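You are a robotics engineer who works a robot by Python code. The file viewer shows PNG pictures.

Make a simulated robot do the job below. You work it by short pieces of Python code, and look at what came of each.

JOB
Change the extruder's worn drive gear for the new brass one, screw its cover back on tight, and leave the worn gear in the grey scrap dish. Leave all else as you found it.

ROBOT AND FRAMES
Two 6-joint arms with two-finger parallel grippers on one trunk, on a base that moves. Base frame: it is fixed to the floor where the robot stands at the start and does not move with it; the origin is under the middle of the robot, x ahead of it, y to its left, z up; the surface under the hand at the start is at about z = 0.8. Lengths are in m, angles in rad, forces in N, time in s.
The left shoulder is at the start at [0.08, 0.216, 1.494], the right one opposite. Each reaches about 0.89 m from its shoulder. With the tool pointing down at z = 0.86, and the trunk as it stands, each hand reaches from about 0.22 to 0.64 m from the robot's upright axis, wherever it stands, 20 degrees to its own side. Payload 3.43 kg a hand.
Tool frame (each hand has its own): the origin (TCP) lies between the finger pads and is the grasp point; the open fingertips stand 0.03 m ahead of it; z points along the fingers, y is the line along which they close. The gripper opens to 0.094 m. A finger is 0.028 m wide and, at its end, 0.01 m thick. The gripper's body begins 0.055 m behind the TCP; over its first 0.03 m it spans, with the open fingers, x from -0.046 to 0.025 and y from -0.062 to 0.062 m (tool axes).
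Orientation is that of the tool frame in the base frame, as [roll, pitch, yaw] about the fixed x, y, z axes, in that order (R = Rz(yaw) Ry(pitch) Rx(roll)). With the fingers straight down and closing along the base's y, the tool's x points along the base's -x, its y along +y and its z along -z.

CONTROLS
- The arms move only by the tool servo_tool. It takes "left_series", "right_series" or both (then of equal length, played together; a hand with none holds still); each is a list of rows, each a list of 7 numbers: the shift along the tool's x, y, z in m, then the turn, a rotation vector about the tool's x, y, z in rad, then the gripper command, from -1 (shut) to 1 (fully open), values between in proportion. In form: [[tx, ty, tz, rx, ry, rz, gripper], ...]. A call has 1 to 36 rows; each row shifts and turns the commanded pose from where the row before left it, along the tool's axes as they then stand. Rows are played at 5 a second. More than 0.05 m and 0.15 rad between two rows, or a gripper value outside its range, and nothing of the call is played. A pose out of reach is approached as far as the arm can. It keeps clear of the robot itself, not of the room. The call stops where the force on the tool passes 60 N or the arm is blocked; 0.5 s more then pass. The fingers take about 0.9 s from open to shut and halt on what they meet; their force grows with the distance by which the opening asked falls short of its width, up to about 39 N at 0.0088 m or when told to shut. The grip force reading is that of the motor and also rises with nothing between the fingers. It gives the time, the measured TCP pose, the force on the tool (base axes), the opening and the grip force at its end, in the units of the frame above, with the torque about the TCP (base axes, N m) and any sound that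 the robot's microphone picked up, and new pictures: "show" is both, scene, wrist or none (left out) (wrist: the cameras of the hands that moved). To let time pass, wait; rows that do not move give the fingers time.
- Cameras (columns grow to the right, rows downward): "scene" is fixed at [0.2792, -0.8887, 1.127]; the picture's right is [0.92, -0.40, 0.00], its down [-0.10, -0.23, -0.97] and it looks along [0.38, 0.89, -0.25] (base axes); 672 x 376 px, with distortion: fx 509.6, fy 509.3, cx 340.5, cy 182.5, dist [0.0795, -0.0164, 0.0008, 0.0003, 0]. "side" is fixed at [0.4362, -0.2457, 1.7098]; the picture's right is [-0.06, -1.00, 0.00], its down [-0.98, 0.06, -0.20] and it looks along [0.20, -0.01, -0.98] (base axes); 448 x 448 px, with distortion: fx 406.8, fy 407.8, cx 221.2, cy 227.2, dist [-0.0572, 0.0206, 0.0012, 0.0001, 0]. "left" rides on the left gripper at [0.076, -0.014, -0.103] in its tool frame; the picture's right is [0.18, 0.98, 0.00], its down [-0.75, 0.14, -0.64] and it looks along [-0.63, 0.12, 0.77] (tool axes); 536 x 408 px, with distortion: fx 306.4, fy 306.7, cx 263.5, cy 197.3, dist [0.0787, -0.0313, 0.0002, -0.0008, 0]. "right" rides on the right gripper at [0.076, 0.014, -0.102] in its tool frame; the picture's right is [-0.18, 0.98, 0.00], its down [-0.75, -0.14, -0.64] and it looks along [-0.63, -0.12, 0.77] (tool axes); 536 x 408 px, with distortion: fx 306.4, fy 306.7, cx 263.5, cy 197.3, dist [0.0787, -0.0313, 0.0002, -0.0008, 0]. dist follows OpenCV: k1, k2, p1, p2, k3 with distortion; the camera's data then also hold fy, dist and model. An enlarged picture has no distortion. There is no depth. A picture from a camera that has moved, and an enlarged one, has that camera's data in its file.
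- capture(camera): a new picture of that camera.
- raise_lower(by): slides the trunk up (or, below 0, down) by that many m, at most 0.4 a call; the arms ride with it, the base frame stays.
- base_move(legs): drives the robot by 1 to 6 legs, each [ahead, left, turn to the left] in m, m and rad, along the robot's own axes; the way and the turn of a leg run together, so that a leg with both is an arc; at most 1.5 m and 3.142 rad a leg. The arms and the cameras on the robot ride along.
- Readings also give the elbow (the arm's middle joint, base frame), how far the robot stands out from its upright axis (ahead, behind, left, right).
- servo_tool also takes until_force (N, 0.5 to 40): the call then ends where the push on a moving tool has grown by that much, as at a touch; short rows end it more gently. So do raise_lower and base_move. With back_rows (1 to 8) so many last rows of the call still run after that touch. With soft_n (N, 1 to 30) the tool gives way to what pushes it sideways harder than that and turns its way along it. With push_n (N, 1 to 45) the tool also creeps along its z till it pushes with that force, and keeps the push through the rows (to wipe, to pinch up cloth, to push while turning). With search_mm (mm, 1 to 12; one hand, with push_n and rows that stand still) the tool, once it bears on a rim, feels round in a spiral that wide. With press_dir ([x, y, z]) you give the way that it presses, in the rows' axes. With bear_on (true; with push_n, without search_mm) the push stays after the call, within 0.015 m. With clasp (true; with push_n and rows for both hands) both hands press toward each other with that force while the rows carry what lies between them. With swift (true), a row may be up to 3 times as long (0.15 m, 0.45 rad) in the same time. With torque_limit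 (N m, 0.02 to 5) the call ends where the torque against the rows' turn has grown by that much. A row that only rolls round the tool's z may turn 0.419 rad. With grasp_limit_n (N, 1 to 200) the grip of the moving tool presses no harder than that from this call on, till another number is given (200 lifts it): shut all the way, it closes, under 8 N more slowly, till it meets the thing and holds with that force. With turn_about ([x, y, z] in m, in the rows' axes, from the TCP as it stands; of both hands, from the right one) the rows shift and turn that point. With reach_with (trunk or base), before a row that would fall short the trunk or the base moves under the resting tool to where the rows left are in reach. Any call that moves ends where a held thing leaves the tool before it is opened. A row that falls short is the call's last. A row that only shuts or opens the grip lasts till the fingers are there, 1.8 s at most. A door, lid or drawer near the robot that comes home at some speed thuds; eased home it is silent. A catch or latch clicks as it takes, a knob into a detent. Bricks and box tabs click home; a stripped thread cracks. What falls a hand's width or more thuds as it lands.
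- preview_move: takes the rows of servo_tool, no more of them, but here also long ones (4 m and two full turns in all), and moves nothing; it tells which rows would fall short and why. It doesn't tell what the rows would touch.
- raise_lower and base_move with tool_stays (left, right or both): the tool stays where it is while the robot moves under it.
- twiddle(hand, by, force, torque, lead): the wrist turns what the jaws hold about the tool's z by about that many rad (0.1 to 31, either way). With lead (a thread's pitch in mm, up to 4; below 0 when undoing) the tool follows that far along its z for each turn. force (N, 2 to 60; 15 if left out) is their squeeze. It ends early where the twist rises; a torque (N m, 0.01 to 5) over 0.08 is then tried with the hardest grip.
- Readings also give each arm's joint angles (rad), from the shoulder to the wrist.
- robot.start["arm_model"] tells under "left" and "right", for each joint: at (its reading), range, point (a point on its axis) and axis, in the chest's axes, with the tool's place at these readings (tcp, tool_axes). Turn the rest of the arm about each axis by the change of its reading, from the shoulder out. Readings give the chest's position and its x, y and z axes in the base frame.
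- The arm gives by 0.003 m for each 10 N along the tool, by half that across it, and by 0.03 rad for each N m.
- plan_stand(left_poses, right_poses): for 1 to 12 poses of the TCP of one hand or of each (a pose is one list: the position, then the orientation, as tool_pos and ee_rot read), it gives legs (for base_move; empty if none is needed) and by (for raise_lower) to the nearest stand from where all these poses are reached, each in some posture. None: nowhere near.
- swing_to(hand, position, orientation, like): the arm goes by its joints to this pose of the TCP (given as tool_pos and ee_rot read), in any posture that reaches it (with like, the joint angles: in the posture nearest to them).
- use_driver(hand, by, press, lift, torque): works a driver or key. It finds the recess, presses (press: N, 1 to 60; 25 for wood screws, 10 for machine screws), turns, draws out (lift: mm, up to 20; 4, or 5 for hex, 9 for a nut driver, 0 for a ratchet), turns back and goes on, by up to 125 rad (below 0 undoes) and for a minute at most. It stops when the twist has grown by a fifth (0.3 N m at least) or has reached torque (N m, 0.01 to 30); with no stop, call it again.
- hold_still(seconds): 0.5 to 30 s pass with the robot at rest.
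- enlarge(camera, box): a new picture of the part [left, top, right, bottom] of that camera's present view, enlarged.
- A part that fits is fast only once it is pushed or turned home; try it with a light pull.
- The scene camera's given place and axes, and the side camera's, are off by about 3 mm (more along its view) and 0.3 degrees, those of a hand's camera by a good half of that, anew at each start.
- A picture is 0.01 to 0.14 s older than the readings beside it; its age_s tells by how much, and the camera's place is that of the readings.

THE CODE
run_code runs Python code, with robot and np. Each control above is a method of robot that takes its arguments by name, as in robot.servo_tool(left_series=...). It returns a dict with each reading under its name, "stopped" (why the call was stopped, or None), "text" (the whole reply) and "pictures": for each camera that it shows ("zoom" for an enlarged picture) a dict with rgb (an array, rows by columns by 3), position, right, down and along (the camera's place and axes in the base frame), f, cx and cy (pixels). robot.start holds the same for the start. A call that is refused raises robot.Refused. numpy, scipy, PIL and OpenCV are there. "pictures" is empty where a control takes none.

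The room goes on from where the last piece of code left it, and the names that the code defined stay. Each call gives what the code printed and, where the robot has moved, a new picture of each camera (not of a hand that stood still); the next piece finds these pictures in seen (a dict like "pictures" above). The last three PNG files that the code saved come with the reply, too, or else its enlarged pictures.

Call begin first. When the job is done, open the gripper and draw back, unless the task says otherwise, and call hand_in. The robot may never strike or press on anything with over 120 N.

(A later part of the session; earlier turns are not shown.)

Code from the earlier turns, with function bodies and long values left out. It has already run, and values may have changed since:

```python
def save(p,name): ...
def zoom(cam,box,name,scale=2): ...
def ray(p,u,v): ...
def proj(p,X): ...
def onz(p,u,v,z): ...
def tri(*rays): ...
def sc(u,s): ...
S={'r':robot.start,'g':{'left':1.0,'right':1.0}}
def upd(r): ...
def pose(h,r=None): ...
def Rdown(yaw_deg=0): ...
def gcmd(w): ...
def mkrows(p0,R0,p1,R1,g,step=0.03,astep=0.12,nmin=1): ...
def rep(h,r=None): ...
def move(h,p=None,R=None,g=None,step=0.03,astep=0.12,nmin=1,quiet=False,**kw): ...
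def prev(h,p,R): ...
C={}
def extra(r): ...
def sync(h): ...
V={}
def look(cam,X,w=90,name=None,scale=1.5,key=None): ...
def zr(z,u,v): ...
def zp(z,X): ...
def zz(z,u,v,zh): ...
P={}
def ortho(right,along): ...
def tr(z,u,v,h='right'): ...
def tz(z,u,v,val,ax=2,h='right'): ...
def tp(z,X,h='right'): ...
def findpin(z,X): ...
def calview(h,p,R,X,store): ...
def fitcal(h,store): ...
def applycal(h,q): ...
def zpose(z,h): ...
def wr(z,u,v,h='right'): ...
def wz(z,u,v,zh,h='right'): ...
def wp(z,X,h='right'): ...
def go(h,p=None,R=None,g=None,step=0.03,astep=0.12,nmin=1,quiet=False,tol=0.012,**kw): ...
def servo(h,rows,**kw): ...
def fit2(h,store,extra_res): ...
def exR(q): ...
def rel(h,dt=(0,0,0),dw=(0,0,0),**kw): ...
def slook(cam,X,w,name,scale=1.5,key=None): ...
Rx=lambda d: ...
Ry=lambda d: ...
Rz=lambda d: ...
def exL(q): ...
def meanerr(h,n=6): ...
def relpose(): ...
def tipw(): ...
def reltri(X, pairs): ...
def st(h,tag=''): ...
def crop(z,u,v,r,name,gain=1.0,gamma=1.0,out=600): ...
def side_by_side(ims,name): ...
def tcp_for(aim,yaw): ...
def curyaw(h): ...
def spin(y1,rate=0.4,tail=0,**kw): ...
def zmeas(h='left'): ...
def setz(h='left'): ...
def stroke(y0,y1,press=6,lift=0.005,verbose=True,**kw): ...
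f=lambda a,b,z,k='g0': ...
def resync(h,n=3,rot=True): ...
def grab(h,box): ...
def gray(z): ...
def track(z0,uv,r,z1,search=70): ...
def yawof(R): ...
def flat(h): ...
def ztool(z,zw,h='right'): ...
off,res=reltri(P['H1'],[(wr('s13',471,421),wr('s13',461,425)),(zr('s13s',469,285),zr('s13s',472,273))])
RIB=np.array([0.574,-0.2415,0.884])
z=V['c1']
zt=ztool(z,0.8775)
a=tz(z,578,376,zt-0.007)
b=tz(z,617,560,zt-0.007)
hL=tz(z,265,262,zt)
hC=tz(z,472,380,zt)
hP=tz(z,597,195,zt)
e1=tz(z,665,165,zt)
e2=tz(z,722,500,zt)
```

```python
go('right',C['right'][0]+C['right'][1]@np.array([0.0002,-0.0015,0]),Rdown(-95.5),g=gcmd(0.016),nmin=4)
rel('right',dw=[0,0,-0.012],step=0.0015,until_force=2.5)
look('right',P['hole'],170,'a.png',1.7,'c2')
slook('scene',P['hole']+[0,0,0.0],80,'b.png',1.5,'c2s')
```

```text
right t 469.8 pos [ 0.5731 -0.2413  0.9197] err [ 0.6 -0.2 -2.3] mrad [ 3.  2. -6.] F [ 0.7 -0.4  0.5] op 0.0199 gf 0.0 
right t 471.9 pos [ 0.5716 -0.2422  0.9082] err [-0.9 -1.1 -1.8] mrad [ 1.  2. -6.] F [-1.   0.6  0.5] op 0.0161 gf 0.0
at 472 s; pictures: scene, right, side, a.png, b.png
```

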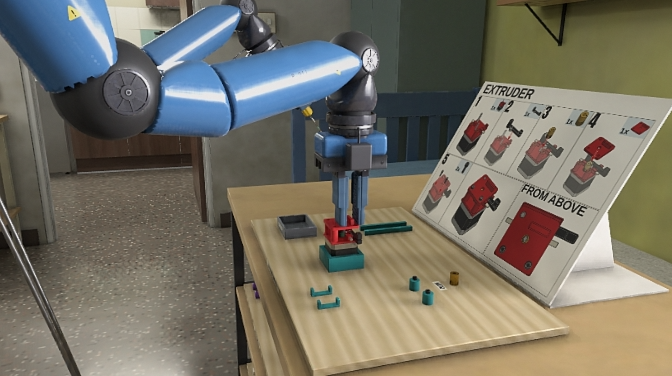

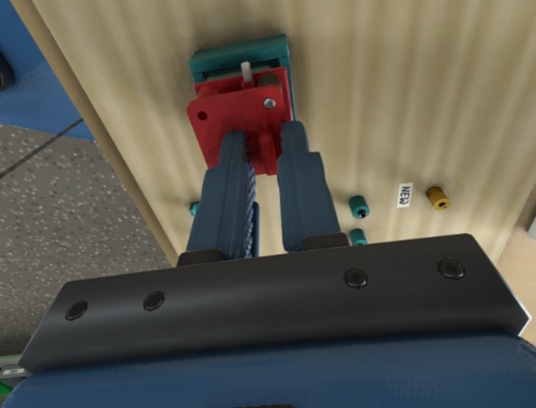

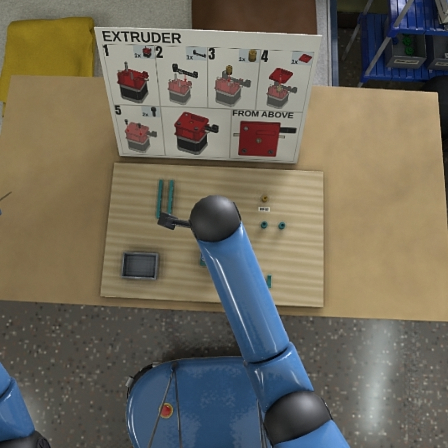

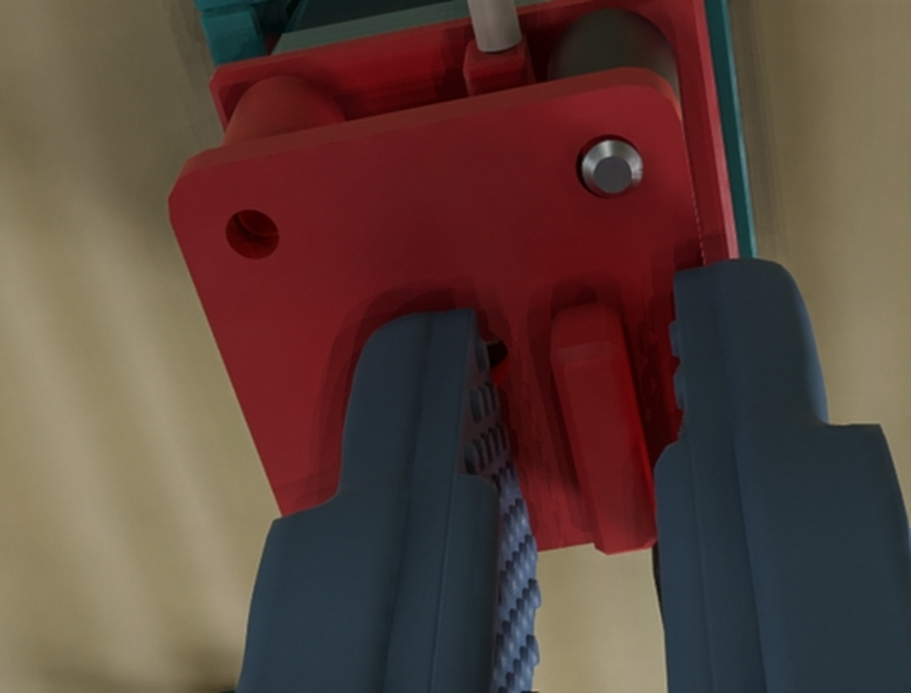

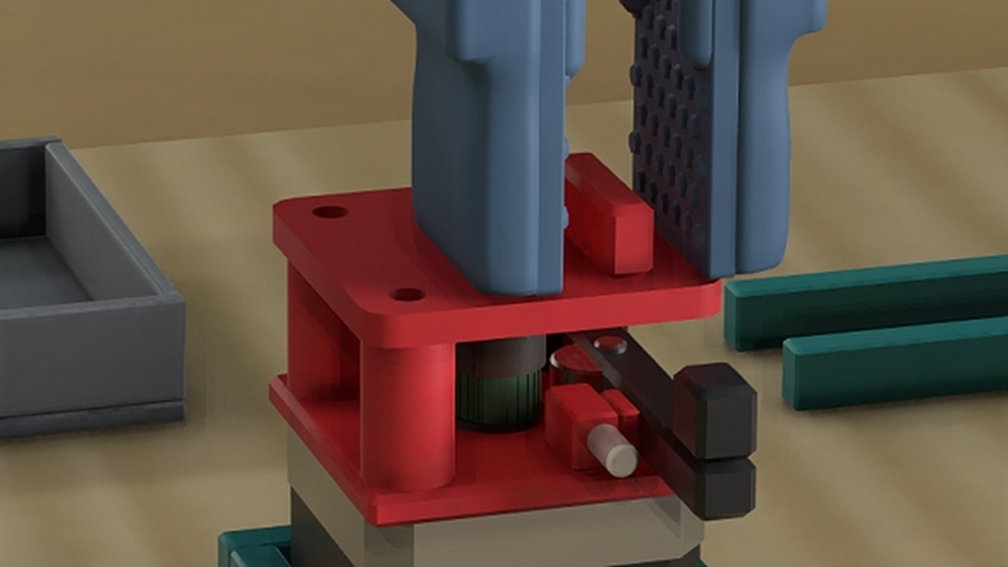

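```python
z=V['c2'];zt=0.0308
a=tz(z,586,360,zt-0.007);b=tz(z,628,553,zt-0.007);print('rib',a*1000,b*1000)
rel('right',dt=[0,(a[1]+b[1])/2*0.7,0],dw=[0,0,0.0003],nmin=2)
go('right',g=-1,nmin=8,grasp_limit_n=20)
COV={'grip':[C['right'][0].copy(),C['right'][1].copy(),pose('right')]}
look('right',P['hole'],170,'a.png',1.7,'c3')
rel('right',dw=[0,0,0.010],step=0.0007,until_force=4)
look('right',P['hole']+[0,0,0.01],170,'b.png',1.7,'c4')
slook('scene',P['hole']+[0,0,0.0],80,'c.png',1.5,'c4s')
```

```text
rib [ 9.9661  0.6325 23.8   ] [-10.3871   0.8149  23.8   ]
right t 472.8 pos [ 0.5723 -0.2422  0.9094] err [-0.7 -1.  -0.9] mrad [ 3.  2. -6.] F [0.3 0.  1.7] op 0.0161 gf 0.1 
right t 475.1 pos [ 0.5727 -0.2418  0.9095] err [-0.3 -0.6 -0.8] mrad [ 1.  3. -6.] F [-0.2 -1.   1.1] op 0.005 gf 18.3 
right t 478.4 pos [ 0.5735 -0.2415  0.92  ] err [ 0.5 -0.3 -0.3] mrad [ 1.  2. -6.] F [ 0.3  0.7 -0.3] op 0.005 gf 17.9
at 478 s; pictures: scene, right, side, a.png, b.png, c.png
```

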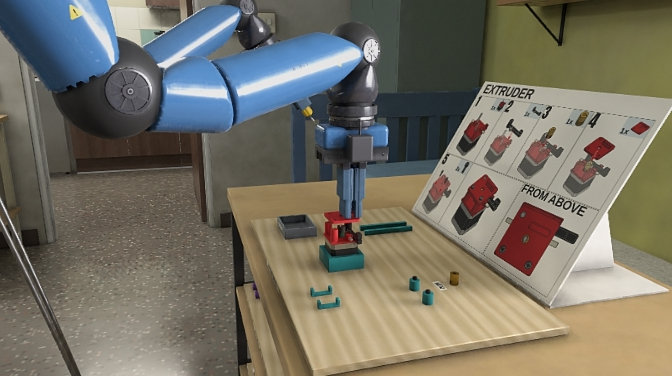

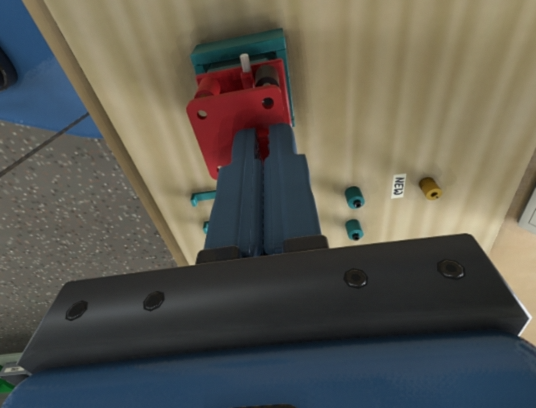

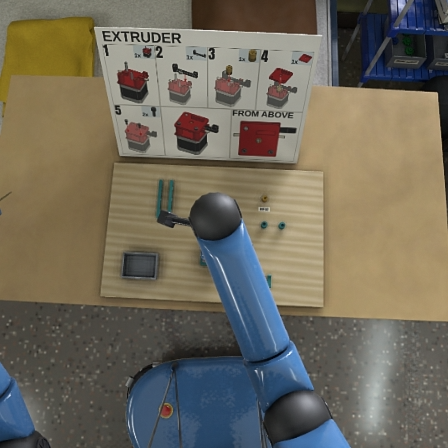

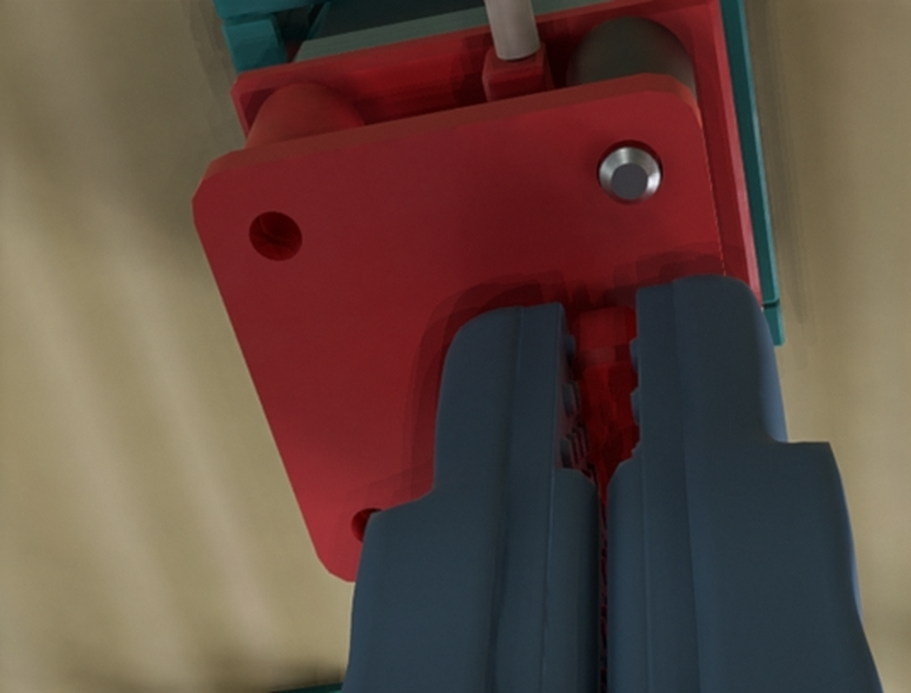

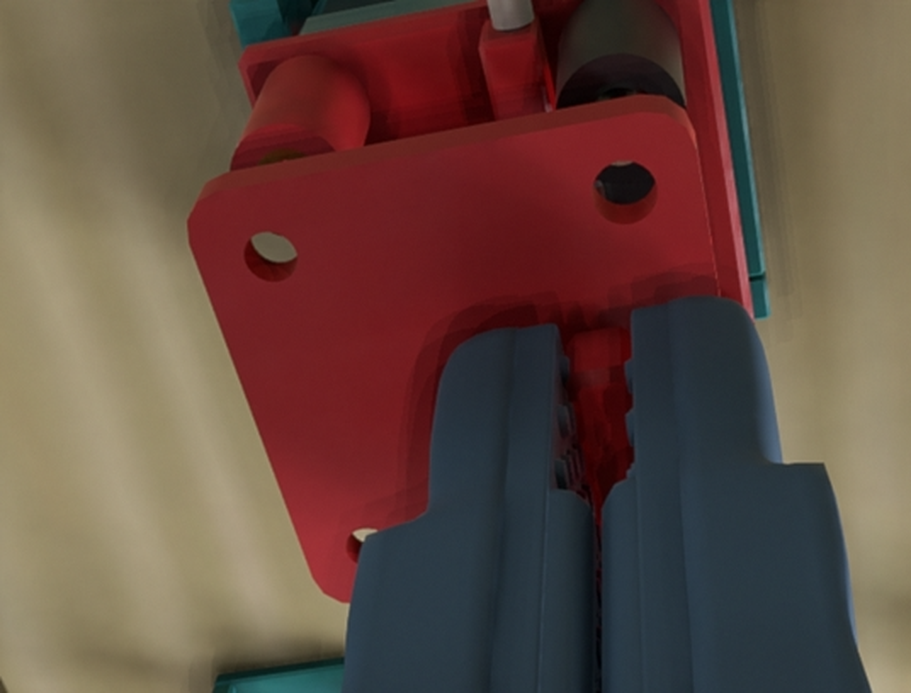

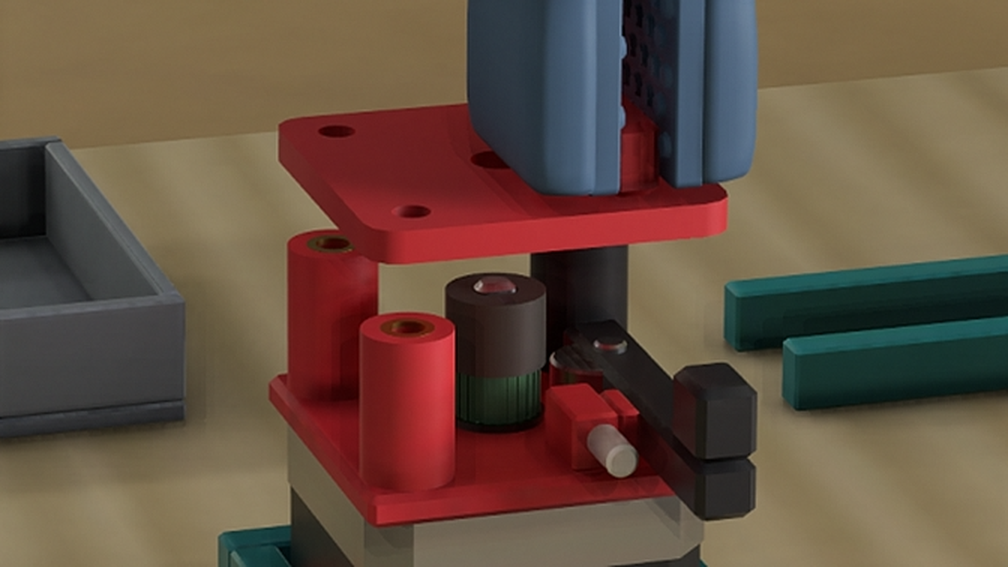

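```python
rel('right',dw=[0,0,0.012],step=0.004,quiet=True)
go('right',[0.61,-0.155,0.93],step=0.015)
go('right',[0.61,-0.155,0.858],step=0.012)
go('right',[0.61,-0.155,0.842],step=0.0008,until_force=2.5)
go('right',g=gcmd(0.016),nmin=6)
COV['put']=[C['right'][0].copy(),C['right'][1].copy(),pose('right')]
look('right',C['right'][0]+[-0.01,0.006,-0.032],170,'a.png',1.7,'c5')
rel('right',dw=[0,0,0.015],step=0.004,quiet=True)
rel('right',dw=[0,0,0.07],quiet=True)
go('right',[0.575,-0.235,0.935],Rdown(-96),g=1)
look('right',P['hole']-[0,0,0.008],150,'b.png',1.7,'o-96')
go('right',[0.563,-0.235,0.935],Rdown(-6))
look('right',P['hole']-[0,0,0.008],150,'c.png',1.7,'o-6')
```

```text
right t 481.3 pos [ 0.6098 -0.1553  0.9301] err [-0.2 -0.3  0.1] mrad [ 1.  2. -6.] F [0.3 0.  0.4] op 0.005 gf 18.5 
right t 483.1 pos [ 0.6102 -0.1561  0.8573] err [ 0.2 -1.1 -0.7] mrad [ 1.  3. -6.] F [-0.2  0.1 -0.2] op 0.005 gf 18.4 
right t 486.8 pos [ 0.6118 -0.1551  0.8479] err [ 1.8 -0.1  5.9] mrad [ 1.  2. -6.] F [-1.  -0.7  1. ] op 0.005 gf 18.9 stopped in row 16 (right hand): the force on the tool changed by as much as was asked; the commanded pose now lies on the row's line, as far along as the tool got
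right t 488.4 pos [ 0.6111 -0.1551  0.8471] err [ 1.1 -0.1 -0.8] mrad [ 1.  2. -6.] F [-0.3  1.2 -0.9] op 0.0161 gf 0.1 
right t 491.8 pos [ 0.5761 -0.2354  0.9351] err [ 1.1 -0.4  0.1] mrad [-3. -1. -4.] F [ 0.4  0.7 -0.3] op 0.0936 gf 0.1 
right t 494.9 pos [ 0.563  -0.2356  0.9345] err [ 0.  -0.6 -0.5] mrad [-2. -2.  0.] F [-0.3 -1.1 -0.8] op 0.0936 gf 0.0
at 495 s; pictures: scene, right, side, a.png, b.png, c.png
```

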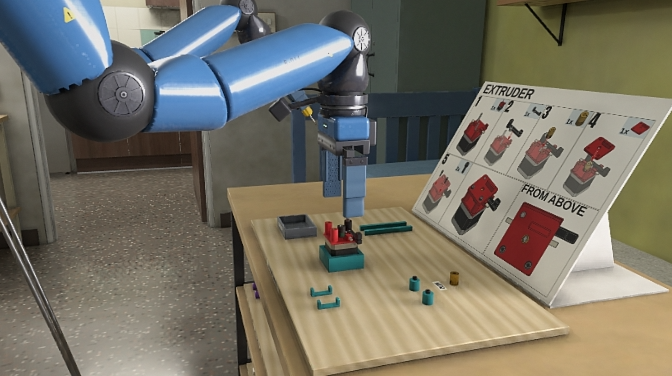

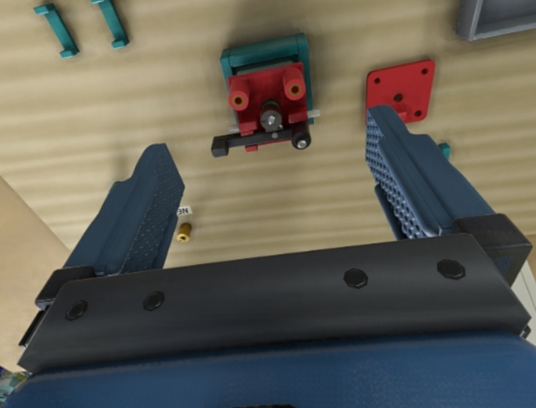

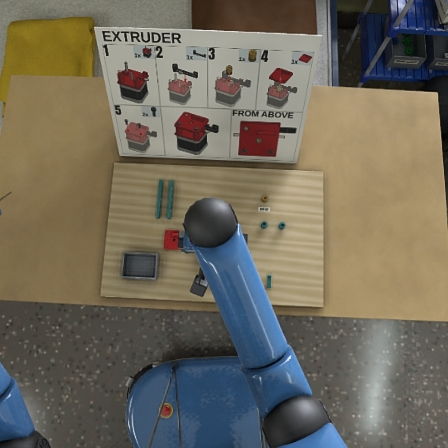

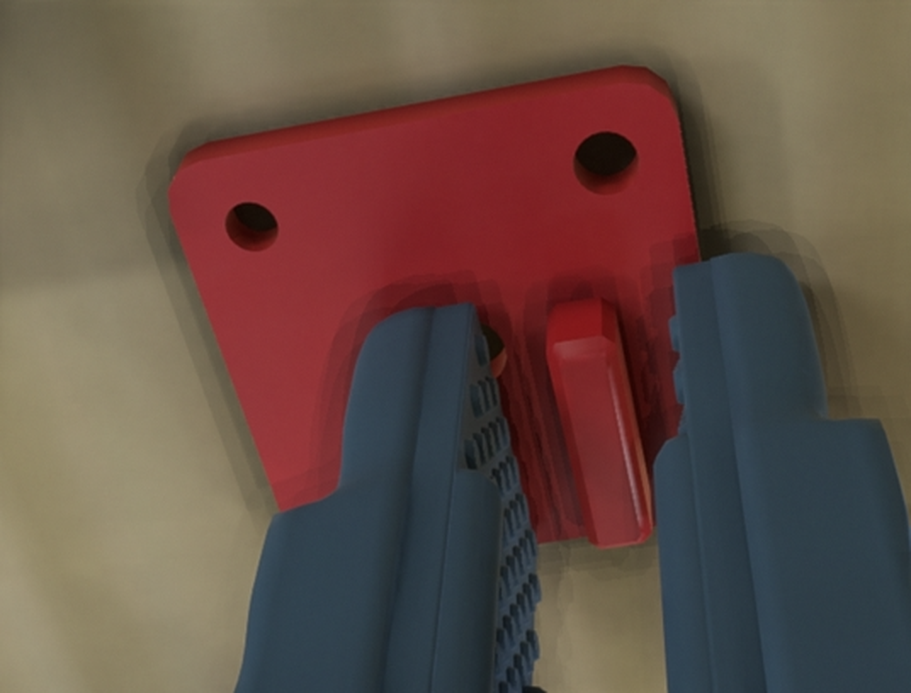

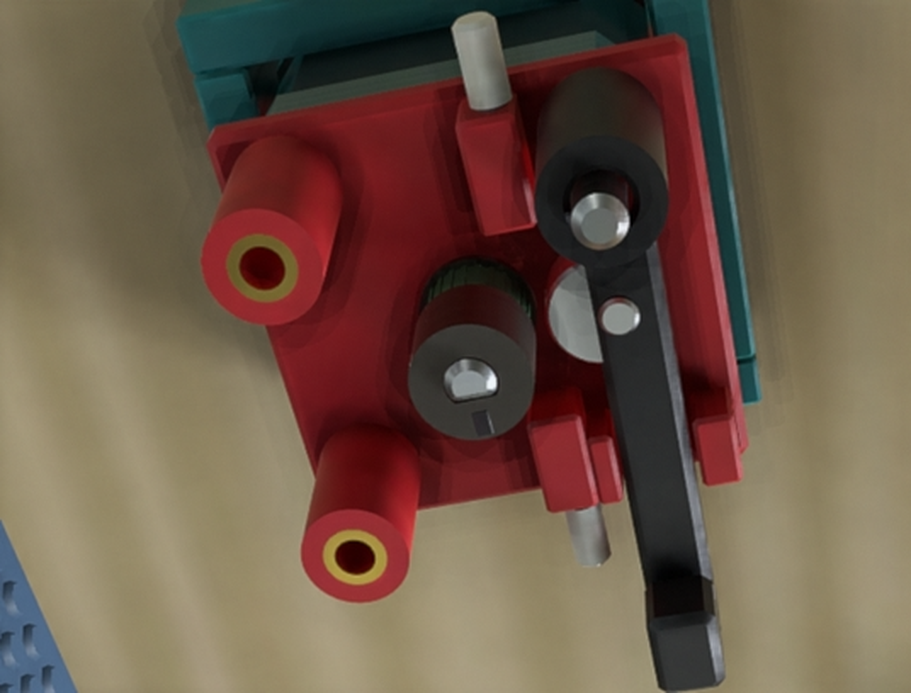

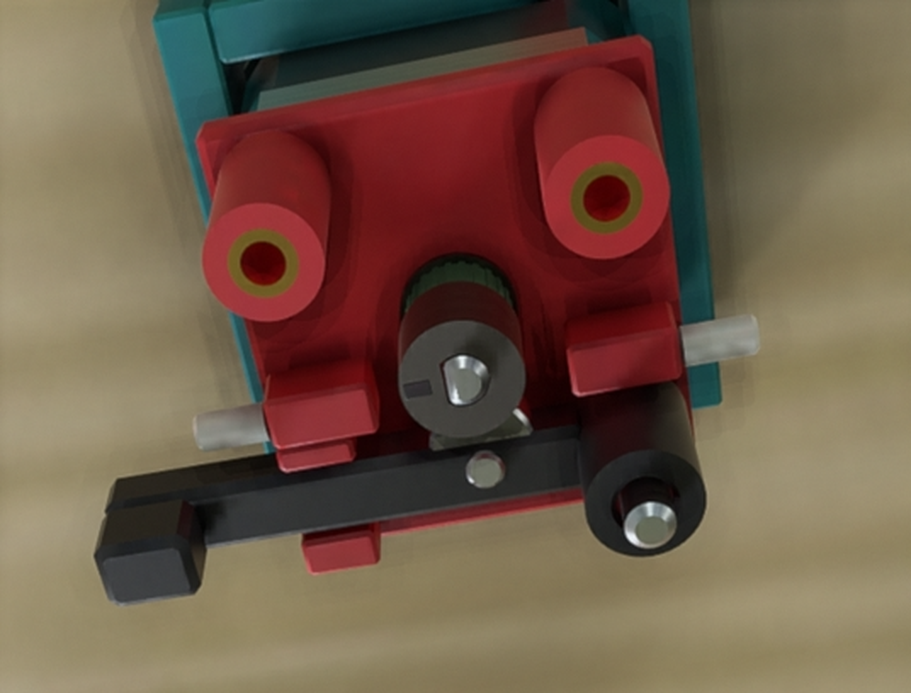

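```python
slook('scene',P['hole']+[0,0,-0.008],70,'a.png',1.5,'o_s')
O={}
for n,a,b in [('postL',(262,268),(606,198)),('postR',(355,556),(263,263)),('gear',(472,381),(462,379)),('hub',(601,202),(645,503)),('pin',(600,224),(650,526)),('rivet',(620,317),(485,471)),('mark',(484,423),(417,389))]:
    X,res=tri(wr('o-96',*a),wr('o-6',*b));O[n]=X;print(n,X,np.array(res)*1000)
f=lambda a,b,z,k: np.linalg.norm(wz(k,*a,z)-wz(k,*b,z))*1000
print('post dia',f((203,266),(325,264),0.8735,'o-96'),'hub',f((537,203),(667,200),0.8735,'o-96'),'gear',f((409,381),(535,381),0.872,'o-96'),'pin',f((570,222),(630,220),0.877,'o-96'),'shaft',f((444,381),(498,381),0.872,'o-96'))
go('right',[0.56,-0.235,0.935],Rdown(84))
look('right',P['hole']-[0,0,0.008],150,'b.png',1.7,'o84')
```

```text
postL [ 0.5493 -0.2168  0.8731] [0.0497 0.0497]
postR [ 0.5463 -0.2474  0.873 ] [0.0983 0.0983]
gear [ 0.5632 -0.2337  0.8707] [0.0016 0.0016]
hub [ 0.58   -0.22    0.8726] [0.0468 0.0468]
pin [ 0.5798 -0.2199  0.8774] [0.099 0.099]
rivet [ 0.5775 -0.2352  0.8625] [0.0545 0.0545]
mark [ 0.5629 -0.2381  0.8709] [0.0387 0.0387]
post dia 10.913329757254937 hub 11.36018148764417 gear 11.848561094514844 pin 5.165471603818484 shaft 5.077941384821237
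right t 498.0 pos [ 0.5598 -0.2366  0.9347] err [-0.2 -1.6 -0.3] mrad [1. 3. 4.] F [ 0.3 -0.6 -0.4] op 0.0936 gf 0.0
at 498 s; pictures: scene, right, side, a.png, b.png
```

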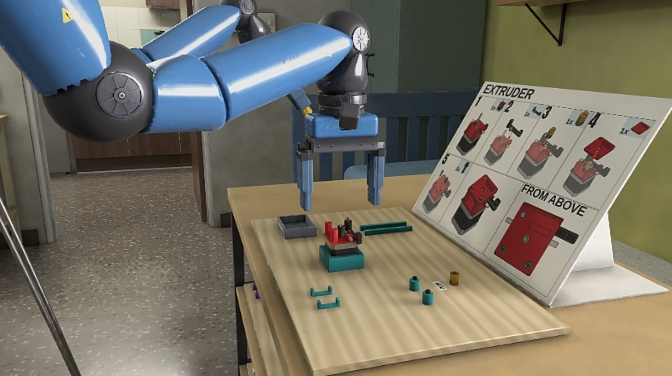

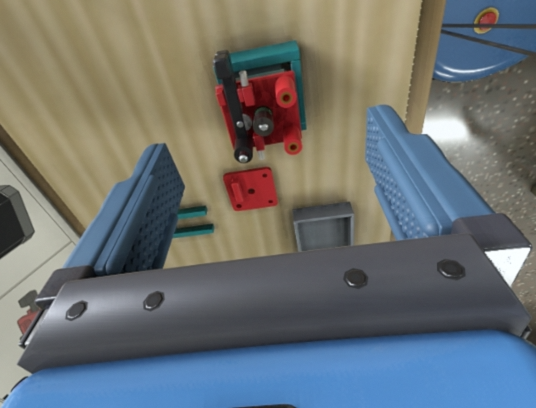

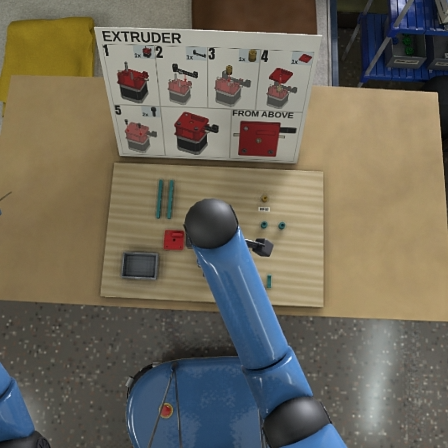

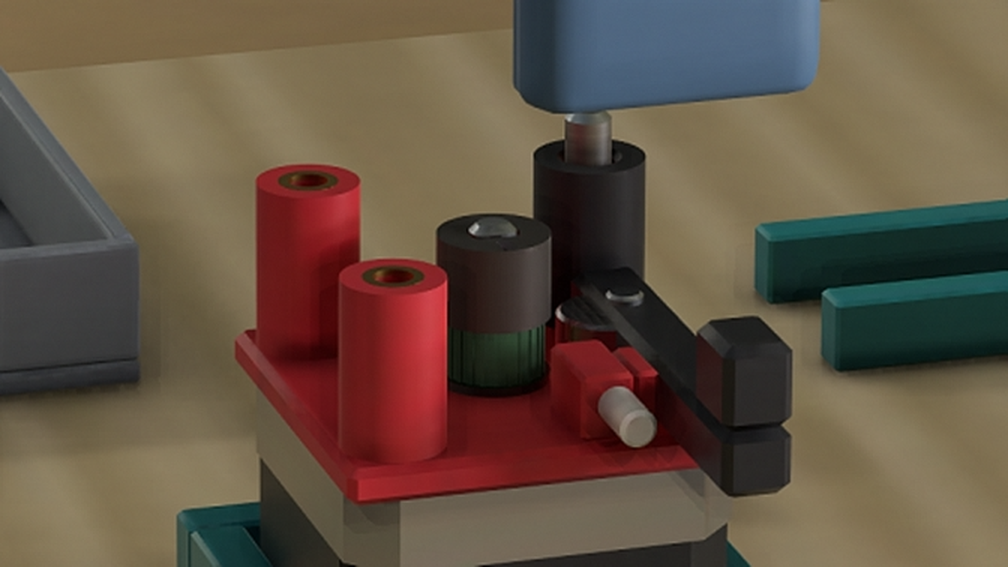

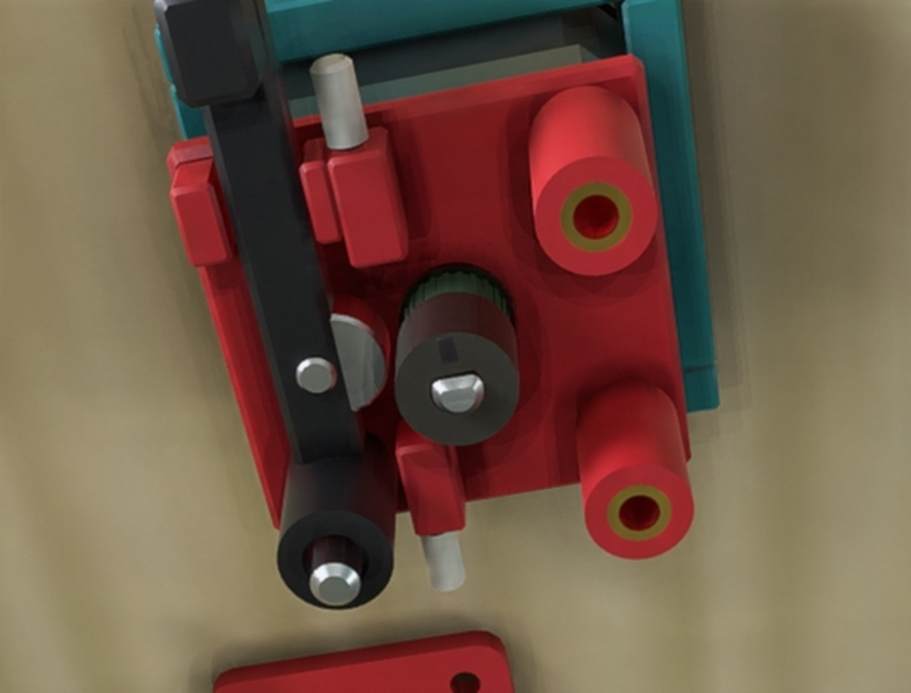

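```python
for n,a,b,c in [('postL',(262,268),(606,198),(639,512)),('postR',(355,556),(263,263),(597,216)),('gear',(472,381),(462,379),(457,387)),('hub',(601,202),(645,503),(335,560)),('pin',(600,224),(650,526),(335,585))]:
    X,res=tri(wr('o-96',*a),wr('o-6',*b),wr('o84',*c));O[n]=X;print(n,X,np.array(res)*1000)
d=O['postL']-O['postR'];PSI=np.degrees(np.arctan2(-d[0],d[1]));d2=O['pin']-O['postL'];print(PSI,np.degrees(np.arctan2(d2[1],d2[0])))
RT=Rz(PSI)@Ry(-45)@Rdown(180)
K=np.array([-0.014,0,0.030])
def tcpK(k,R=None): return np.array(k)-(RT if R is None else R)@K
kh=np.array([O['gear'][0],O['gear'][1],0.90])
p0,R0=C['right']
rows=mkrows(p0,R0,np.array([0.55,-0.235,0.94]),Rdown(180+PSI),1,0.1,0.4)+mkrows(np.array([0.55,-0.235,0.94]),Rdown(180+PSI),tcpK(kh),RT,1,0.1,0.2)+mkrows(tcpK(kh),RT,tcpK(kh)-[0,0,0.036],RT,1,0.1,0.2)
print(robot.preview_move(right_series=rows)['text'])
```

```text
postL [ 0.5495 -0.2167  0.8735] [0.1356 0.3662 0.4513]
postR [ 0.5465 -0.2471  0.8735] [0.1046 0.4269 0.4122]
gear [ 0.5634 -0.2335  0.8711] [0.052  0.3468 0.384 ]
hub [ 0.5801 -0.2198  0.8731] [0.068  0.4205 0.4746]
pin [ 0.5799 -0.2198  0.8778] [0.0746 0.4007 0.4241]
-5.669578314129962 -5.785191622853991
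every row is in reach
at 498 s; pictures: scene, side
```

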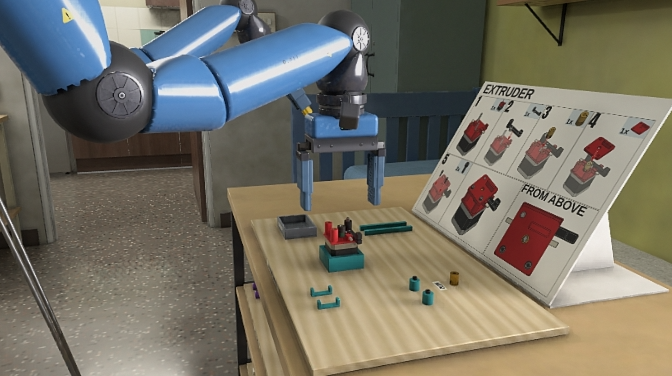

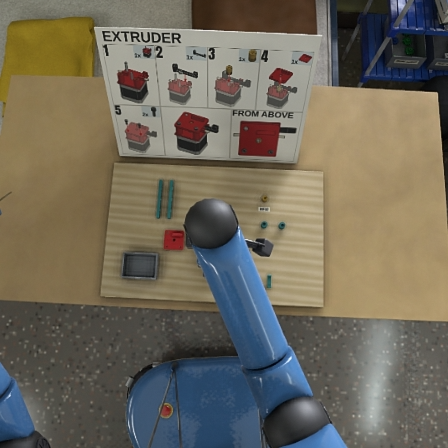

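```python
go('right',[0.55,-0.235,0.945],Rdown(180+PSI),g=gcmd(0.017),quiet=True)
go('right',tcpK(kh+[0,0,0.01]),RT,astep=0.1)
go('right',tcpK([kh[0],kh[1],0.881]),step=0.004,until_force=3)
print(S['r']['right_joint angles'])
look('right',O['gear'],120,'a.png',1.7,'w1')
slook('scene',O['gear'],70,'b.png',1.5,'w1s')
slook('side',O['gear'],60,'c.png',1.5,'w1t')
```

```text
right t 503.6 pos [ 0.552  -0.2323  0.9394] err [-0.1  0.1 -1.7] mrad [ 2. -2.  0.] F [ 0.6 -0.1 -0.6] op 0.0169 gf 0.0 
right t 505.5 pos [ 0.5515 -0.232   0.9102] err [-0.6  0.4 -1.9] mrad [ 2. -2.  2.] F [ 0.2 -0.2 -0.3] op 0.0169 gf 0.0 
[-0.552, -0.049, 0.0, 1.754, -0.503, -1.087, -2.398]
at 506 s; pictures: scene, right, side, a.png, b.png, c.png
```

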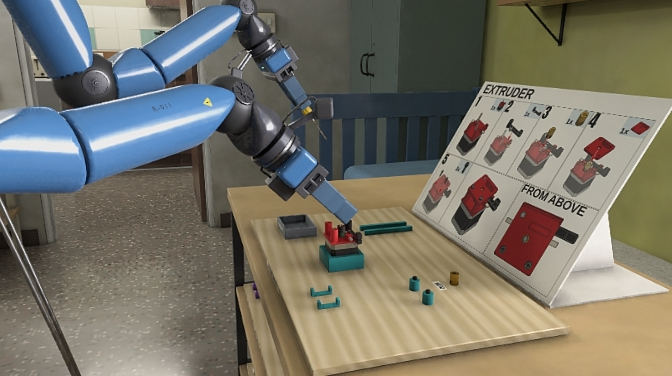

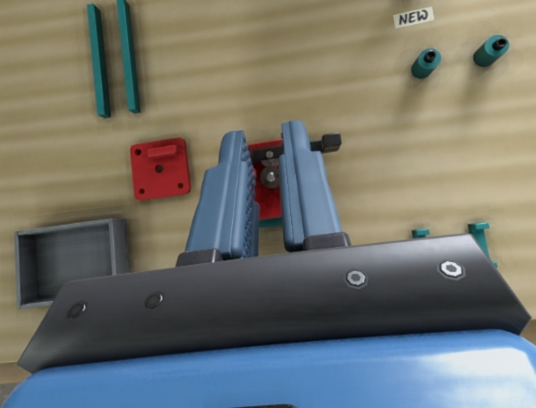

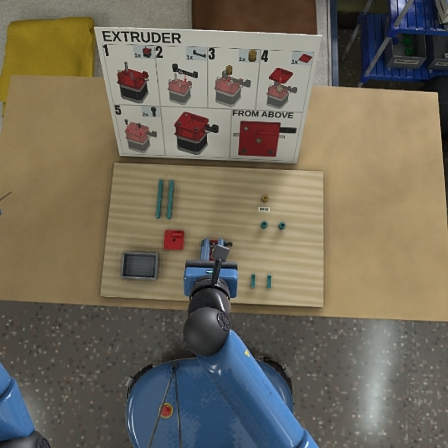

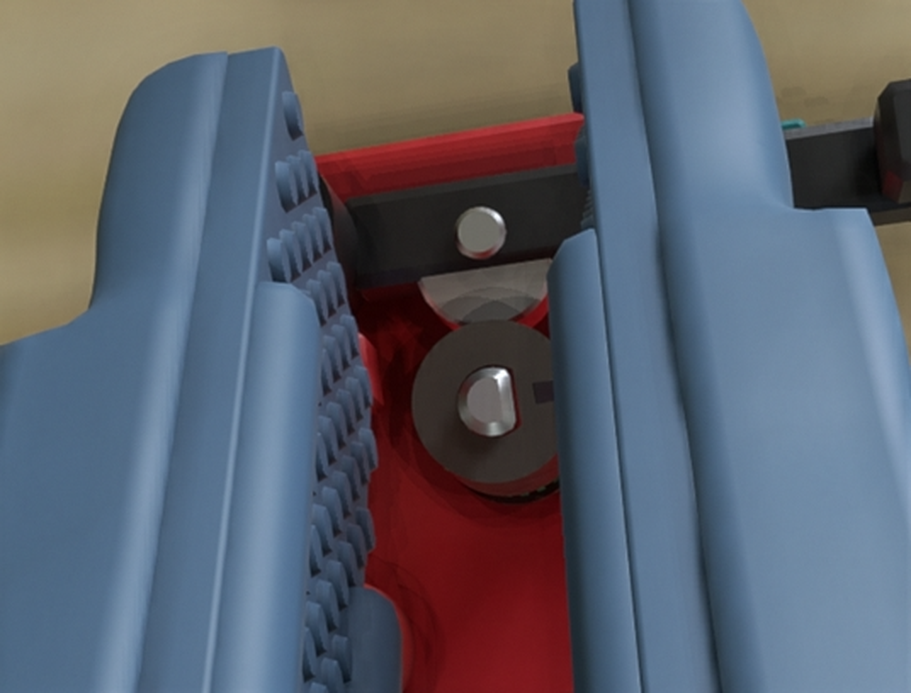

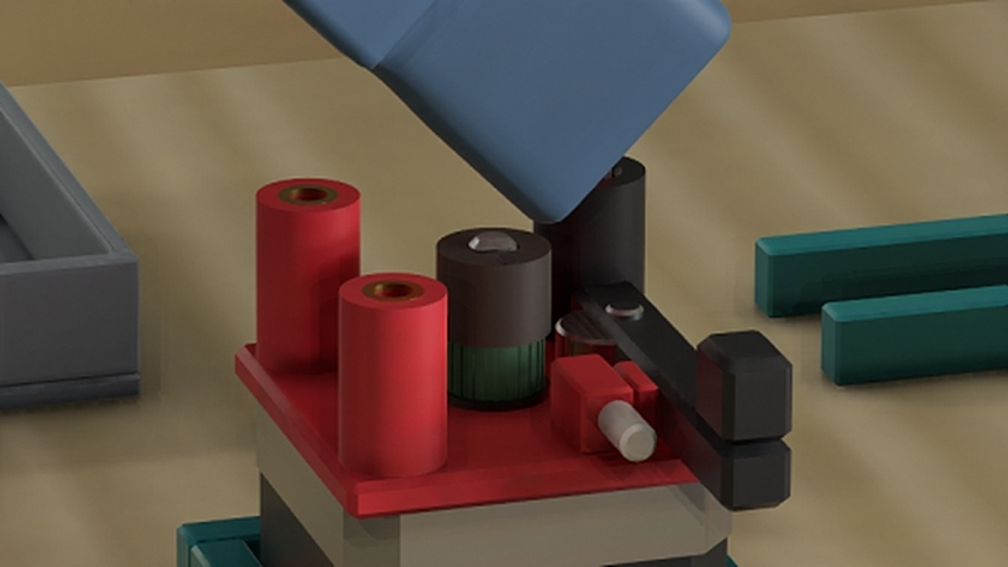

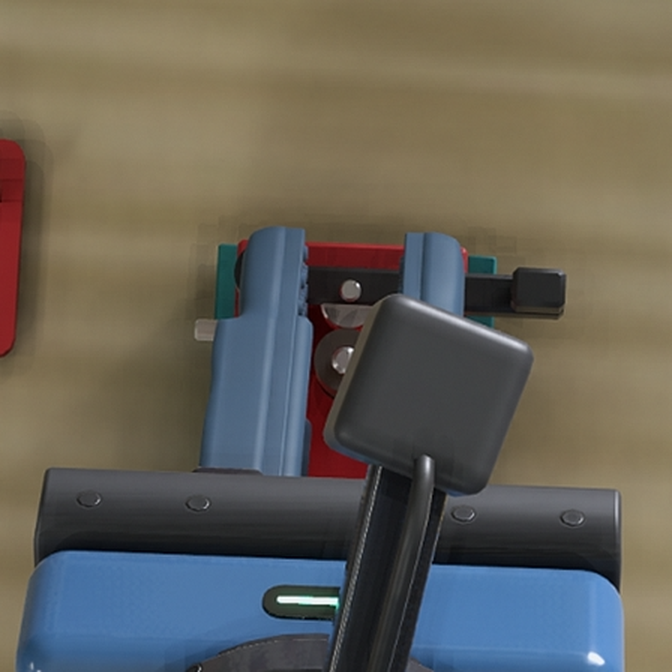

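```python
def koff(z,u,v):
    p,R=zpose(z,'right'); g=wz(z,u,v,0.8711); k=p+R@K
    return Rz(-PSI)@(g-k),k
o,k=koff(V['w1'],493,401.5);print(o*1000,k)
rel('right',dw=Rz(PSI)@np.array([o[0]-0.0005,o[1],0]),nmin=2)
rel('right',dw=[0,0,0.872-k[2]],step=0.001,until_force=2.5)
z=look('right',O['gear'],120,'a.png',1.7,'w2')
uv,m=track(V['w1'],(sc(493,1.7),sc(401.5,1.7)),26,z);print(m,(uv+0.5)*1.7-0.5)
o,k=koff(z,*((uv+0.5)*1.7-0.5));print(o*1000,k)
slook('scene',O['gear'],70,'b.png',1.5,'w2s')
```

```text
[ 0.0706  1.2851 -8.0038] [ 0.5624 -0.2342  0.8791]
right t 506.3 pos [ 0.552  -0.2316  0.9109] err [ 0.2 -0.5 -1.2] mrad [ 2.  0. -2.] F [ 0.4 -0.5  0.2] op 0.0169 gf 0.0 
right t 508.4 pos [ 0.5506 -0.231   0.9042] err [-1.2  0.1 -0.8] mrad [ 2.  0. -2.] F [-0.5  0.3  0.1] op 0.0169 gf 0.0 
0.9564172029495239 [474.4467 386.4893]
[ 1.1862  0.2288 -2.4424] [ 0.562  -0.2324  0.8735]
at 508 s; pictures: scene, right, side, a.png, b.png
```

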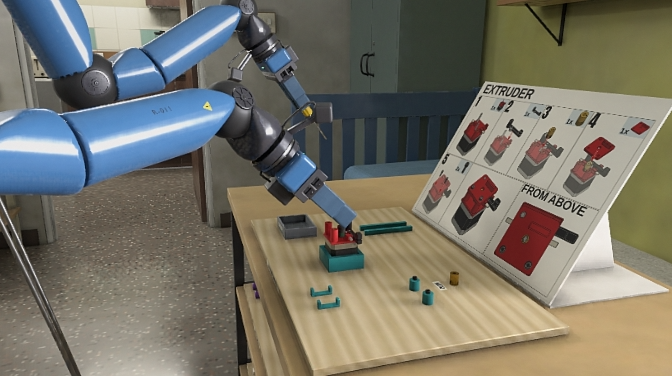

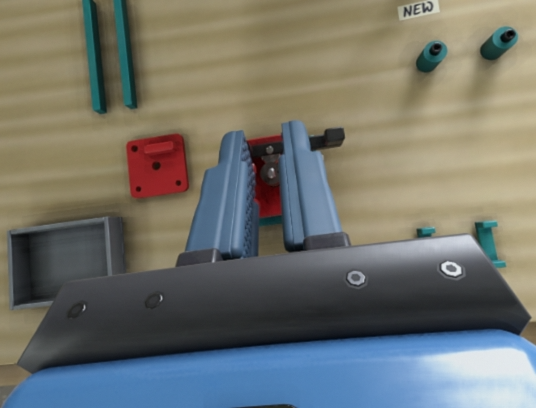

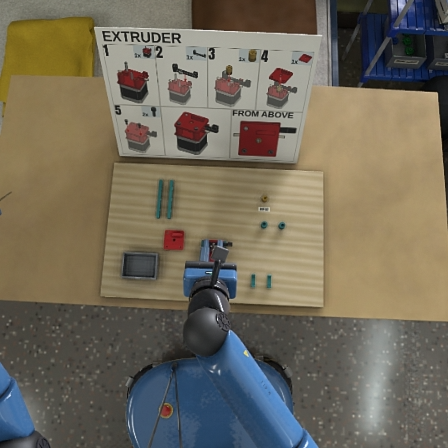

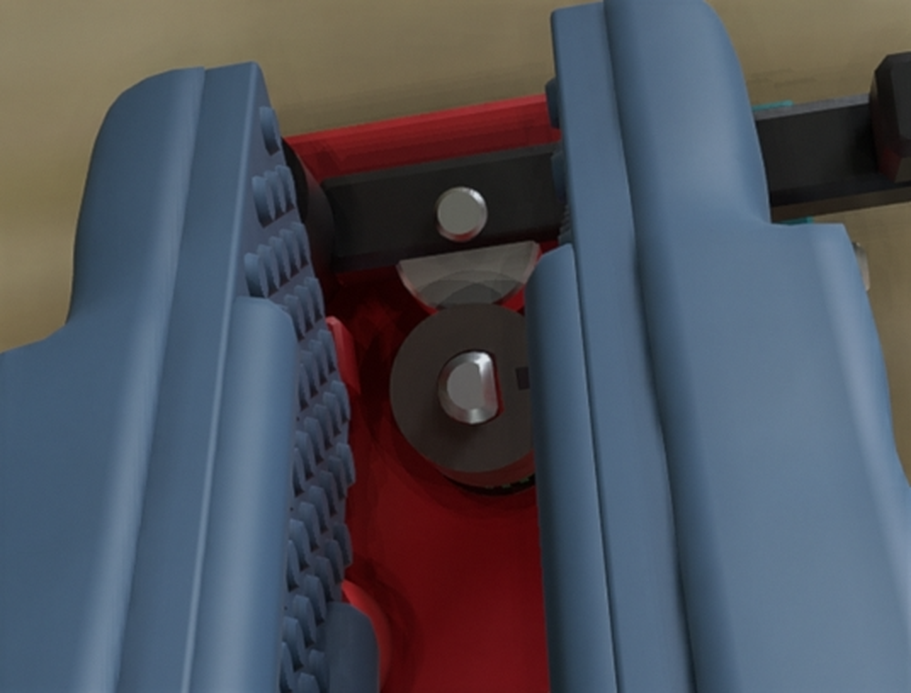

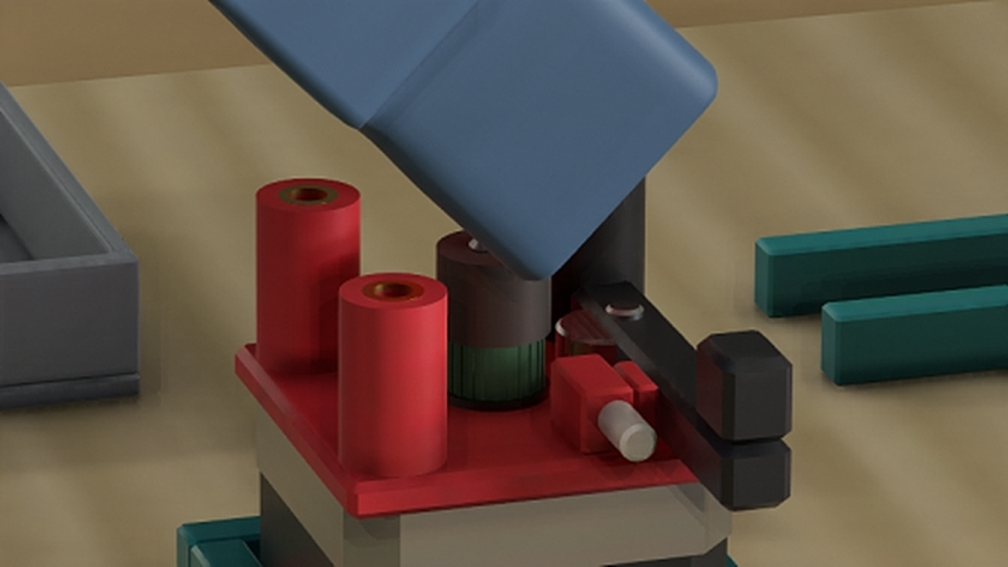

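```python
rel('right',dw=Rz(PSI)@np.array([0.0005,0.0001,0]),nmin=2)
rel('right',dw=[0,0,-0.008],step=0.0006,until_force=2.0)
z=look('right',O['gear'],120,'a.png',1.7,'w3')
uv,m=track(V['w2'],(sc(474.4,1.7),sc(386.5,1.7)),24,z);print(m,(uv+0.5)*1.7-0.5)
o,k=koff(z,*((uv+0.5)*1.7-0.5));print(o*1000,k)
slook('scene',O['gear'],70,'b.png',1.5,'w3s')
```

```text
right t 509.0 pos [ 0.553  -0.2327  0.9046] err [ 0.7 -1.6 -0.4] mrad [ 2.  0. -0.] F [ 0.7  0.3 -0.2] op 0.0169 gf 0.0 
right t 512.1 pos [ 0.5523 -0.2309  0.8967] err [-0.   0.2 -0.3] mrad [ 2.  0. -2.] F [ 0.1 -0.5  0.5] op 0.0169 gf 0.1 
0.947456955909729 [477.7248 380.9237]
[0.1558 0.7061 6.539 ] [ 0.5637 -0.2329  0.8646]
at 512 s; pictures: scene, right, side, a.png, b.png
```

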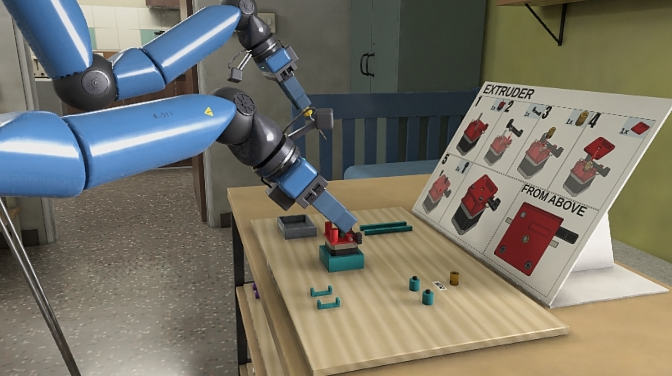

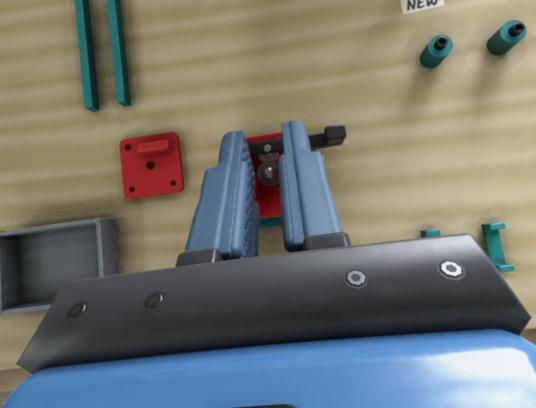

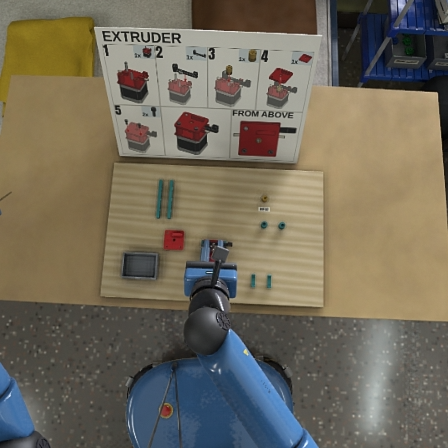

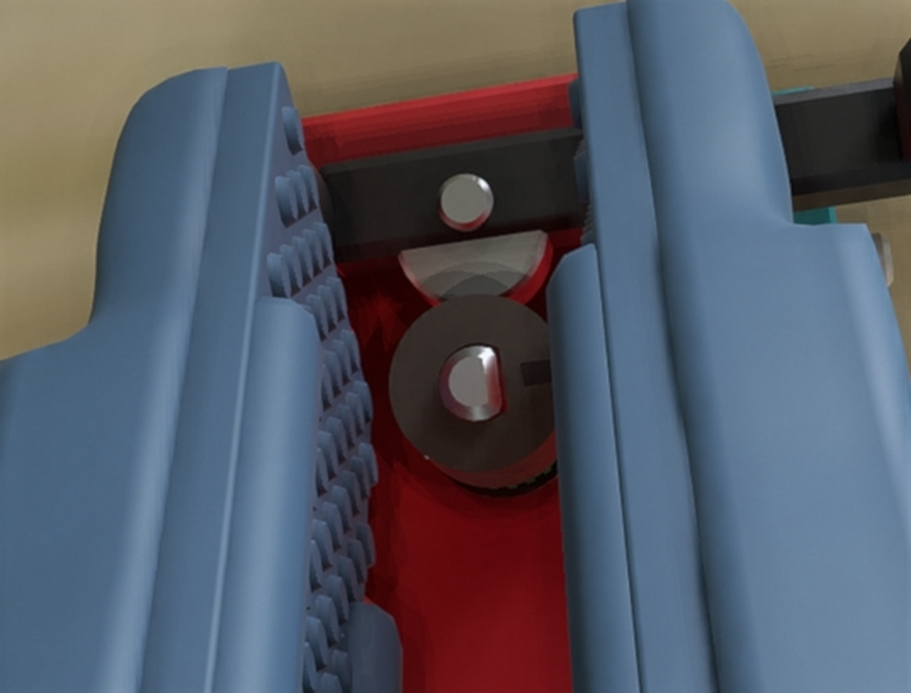

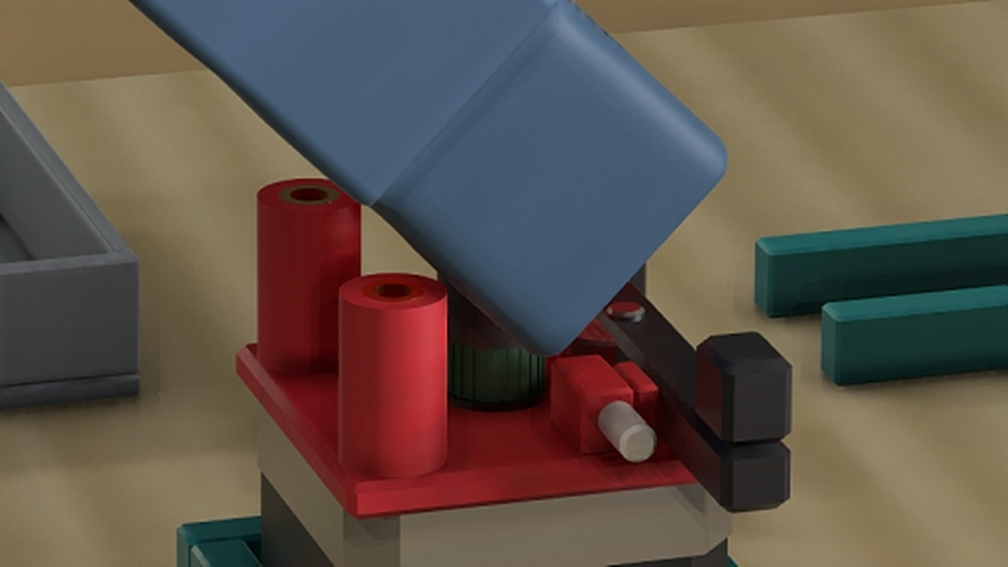

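```python
rel('right',dw=Rz(PSI)@np.array([-0.0002,0.0004,0.0002]),nmin=2)
go('right',g=-1,nmin=8,grasp_limit_n=20)
slook('scene',O['gear'],70,'a.png',1.5,'w4s')
rel('right',dw=[0,0,0.006],step=0.0005,until_force=5)
slook('scene',O['gear'],70,'b.png',1.5,'w5s')
z=look('right',O['gear'],120,'c.png',1.7,'w5')
```

```text
right t 512.8 pos [ 0.5523 -0.2304  0.8967] err [ 0.2  0.2 -0.5] mrad [ 2. -2. -3.] F [-0.4 -1.8  1. ] op 0.0168 gf 0.2 
right t 514.9 pos [ 0.5521 -0.231   0.8959] err [-0.  -0.4 -1.3] mrad [ 2. -2. -3.] F [-1.  -0.1  0.2] op 0.011 gf 18.8 
right t 517.7 pos [ 0.5524 -0.2316  0.9022] err [ 0.3 -1.  -1. ] mrad [ 2. -2. -3.] F [ 0.4  0.2 -0.9] op 0.011 gf 18.7
at 518 s; pictures: scene, right, side, a.png, b.png, c.png
```

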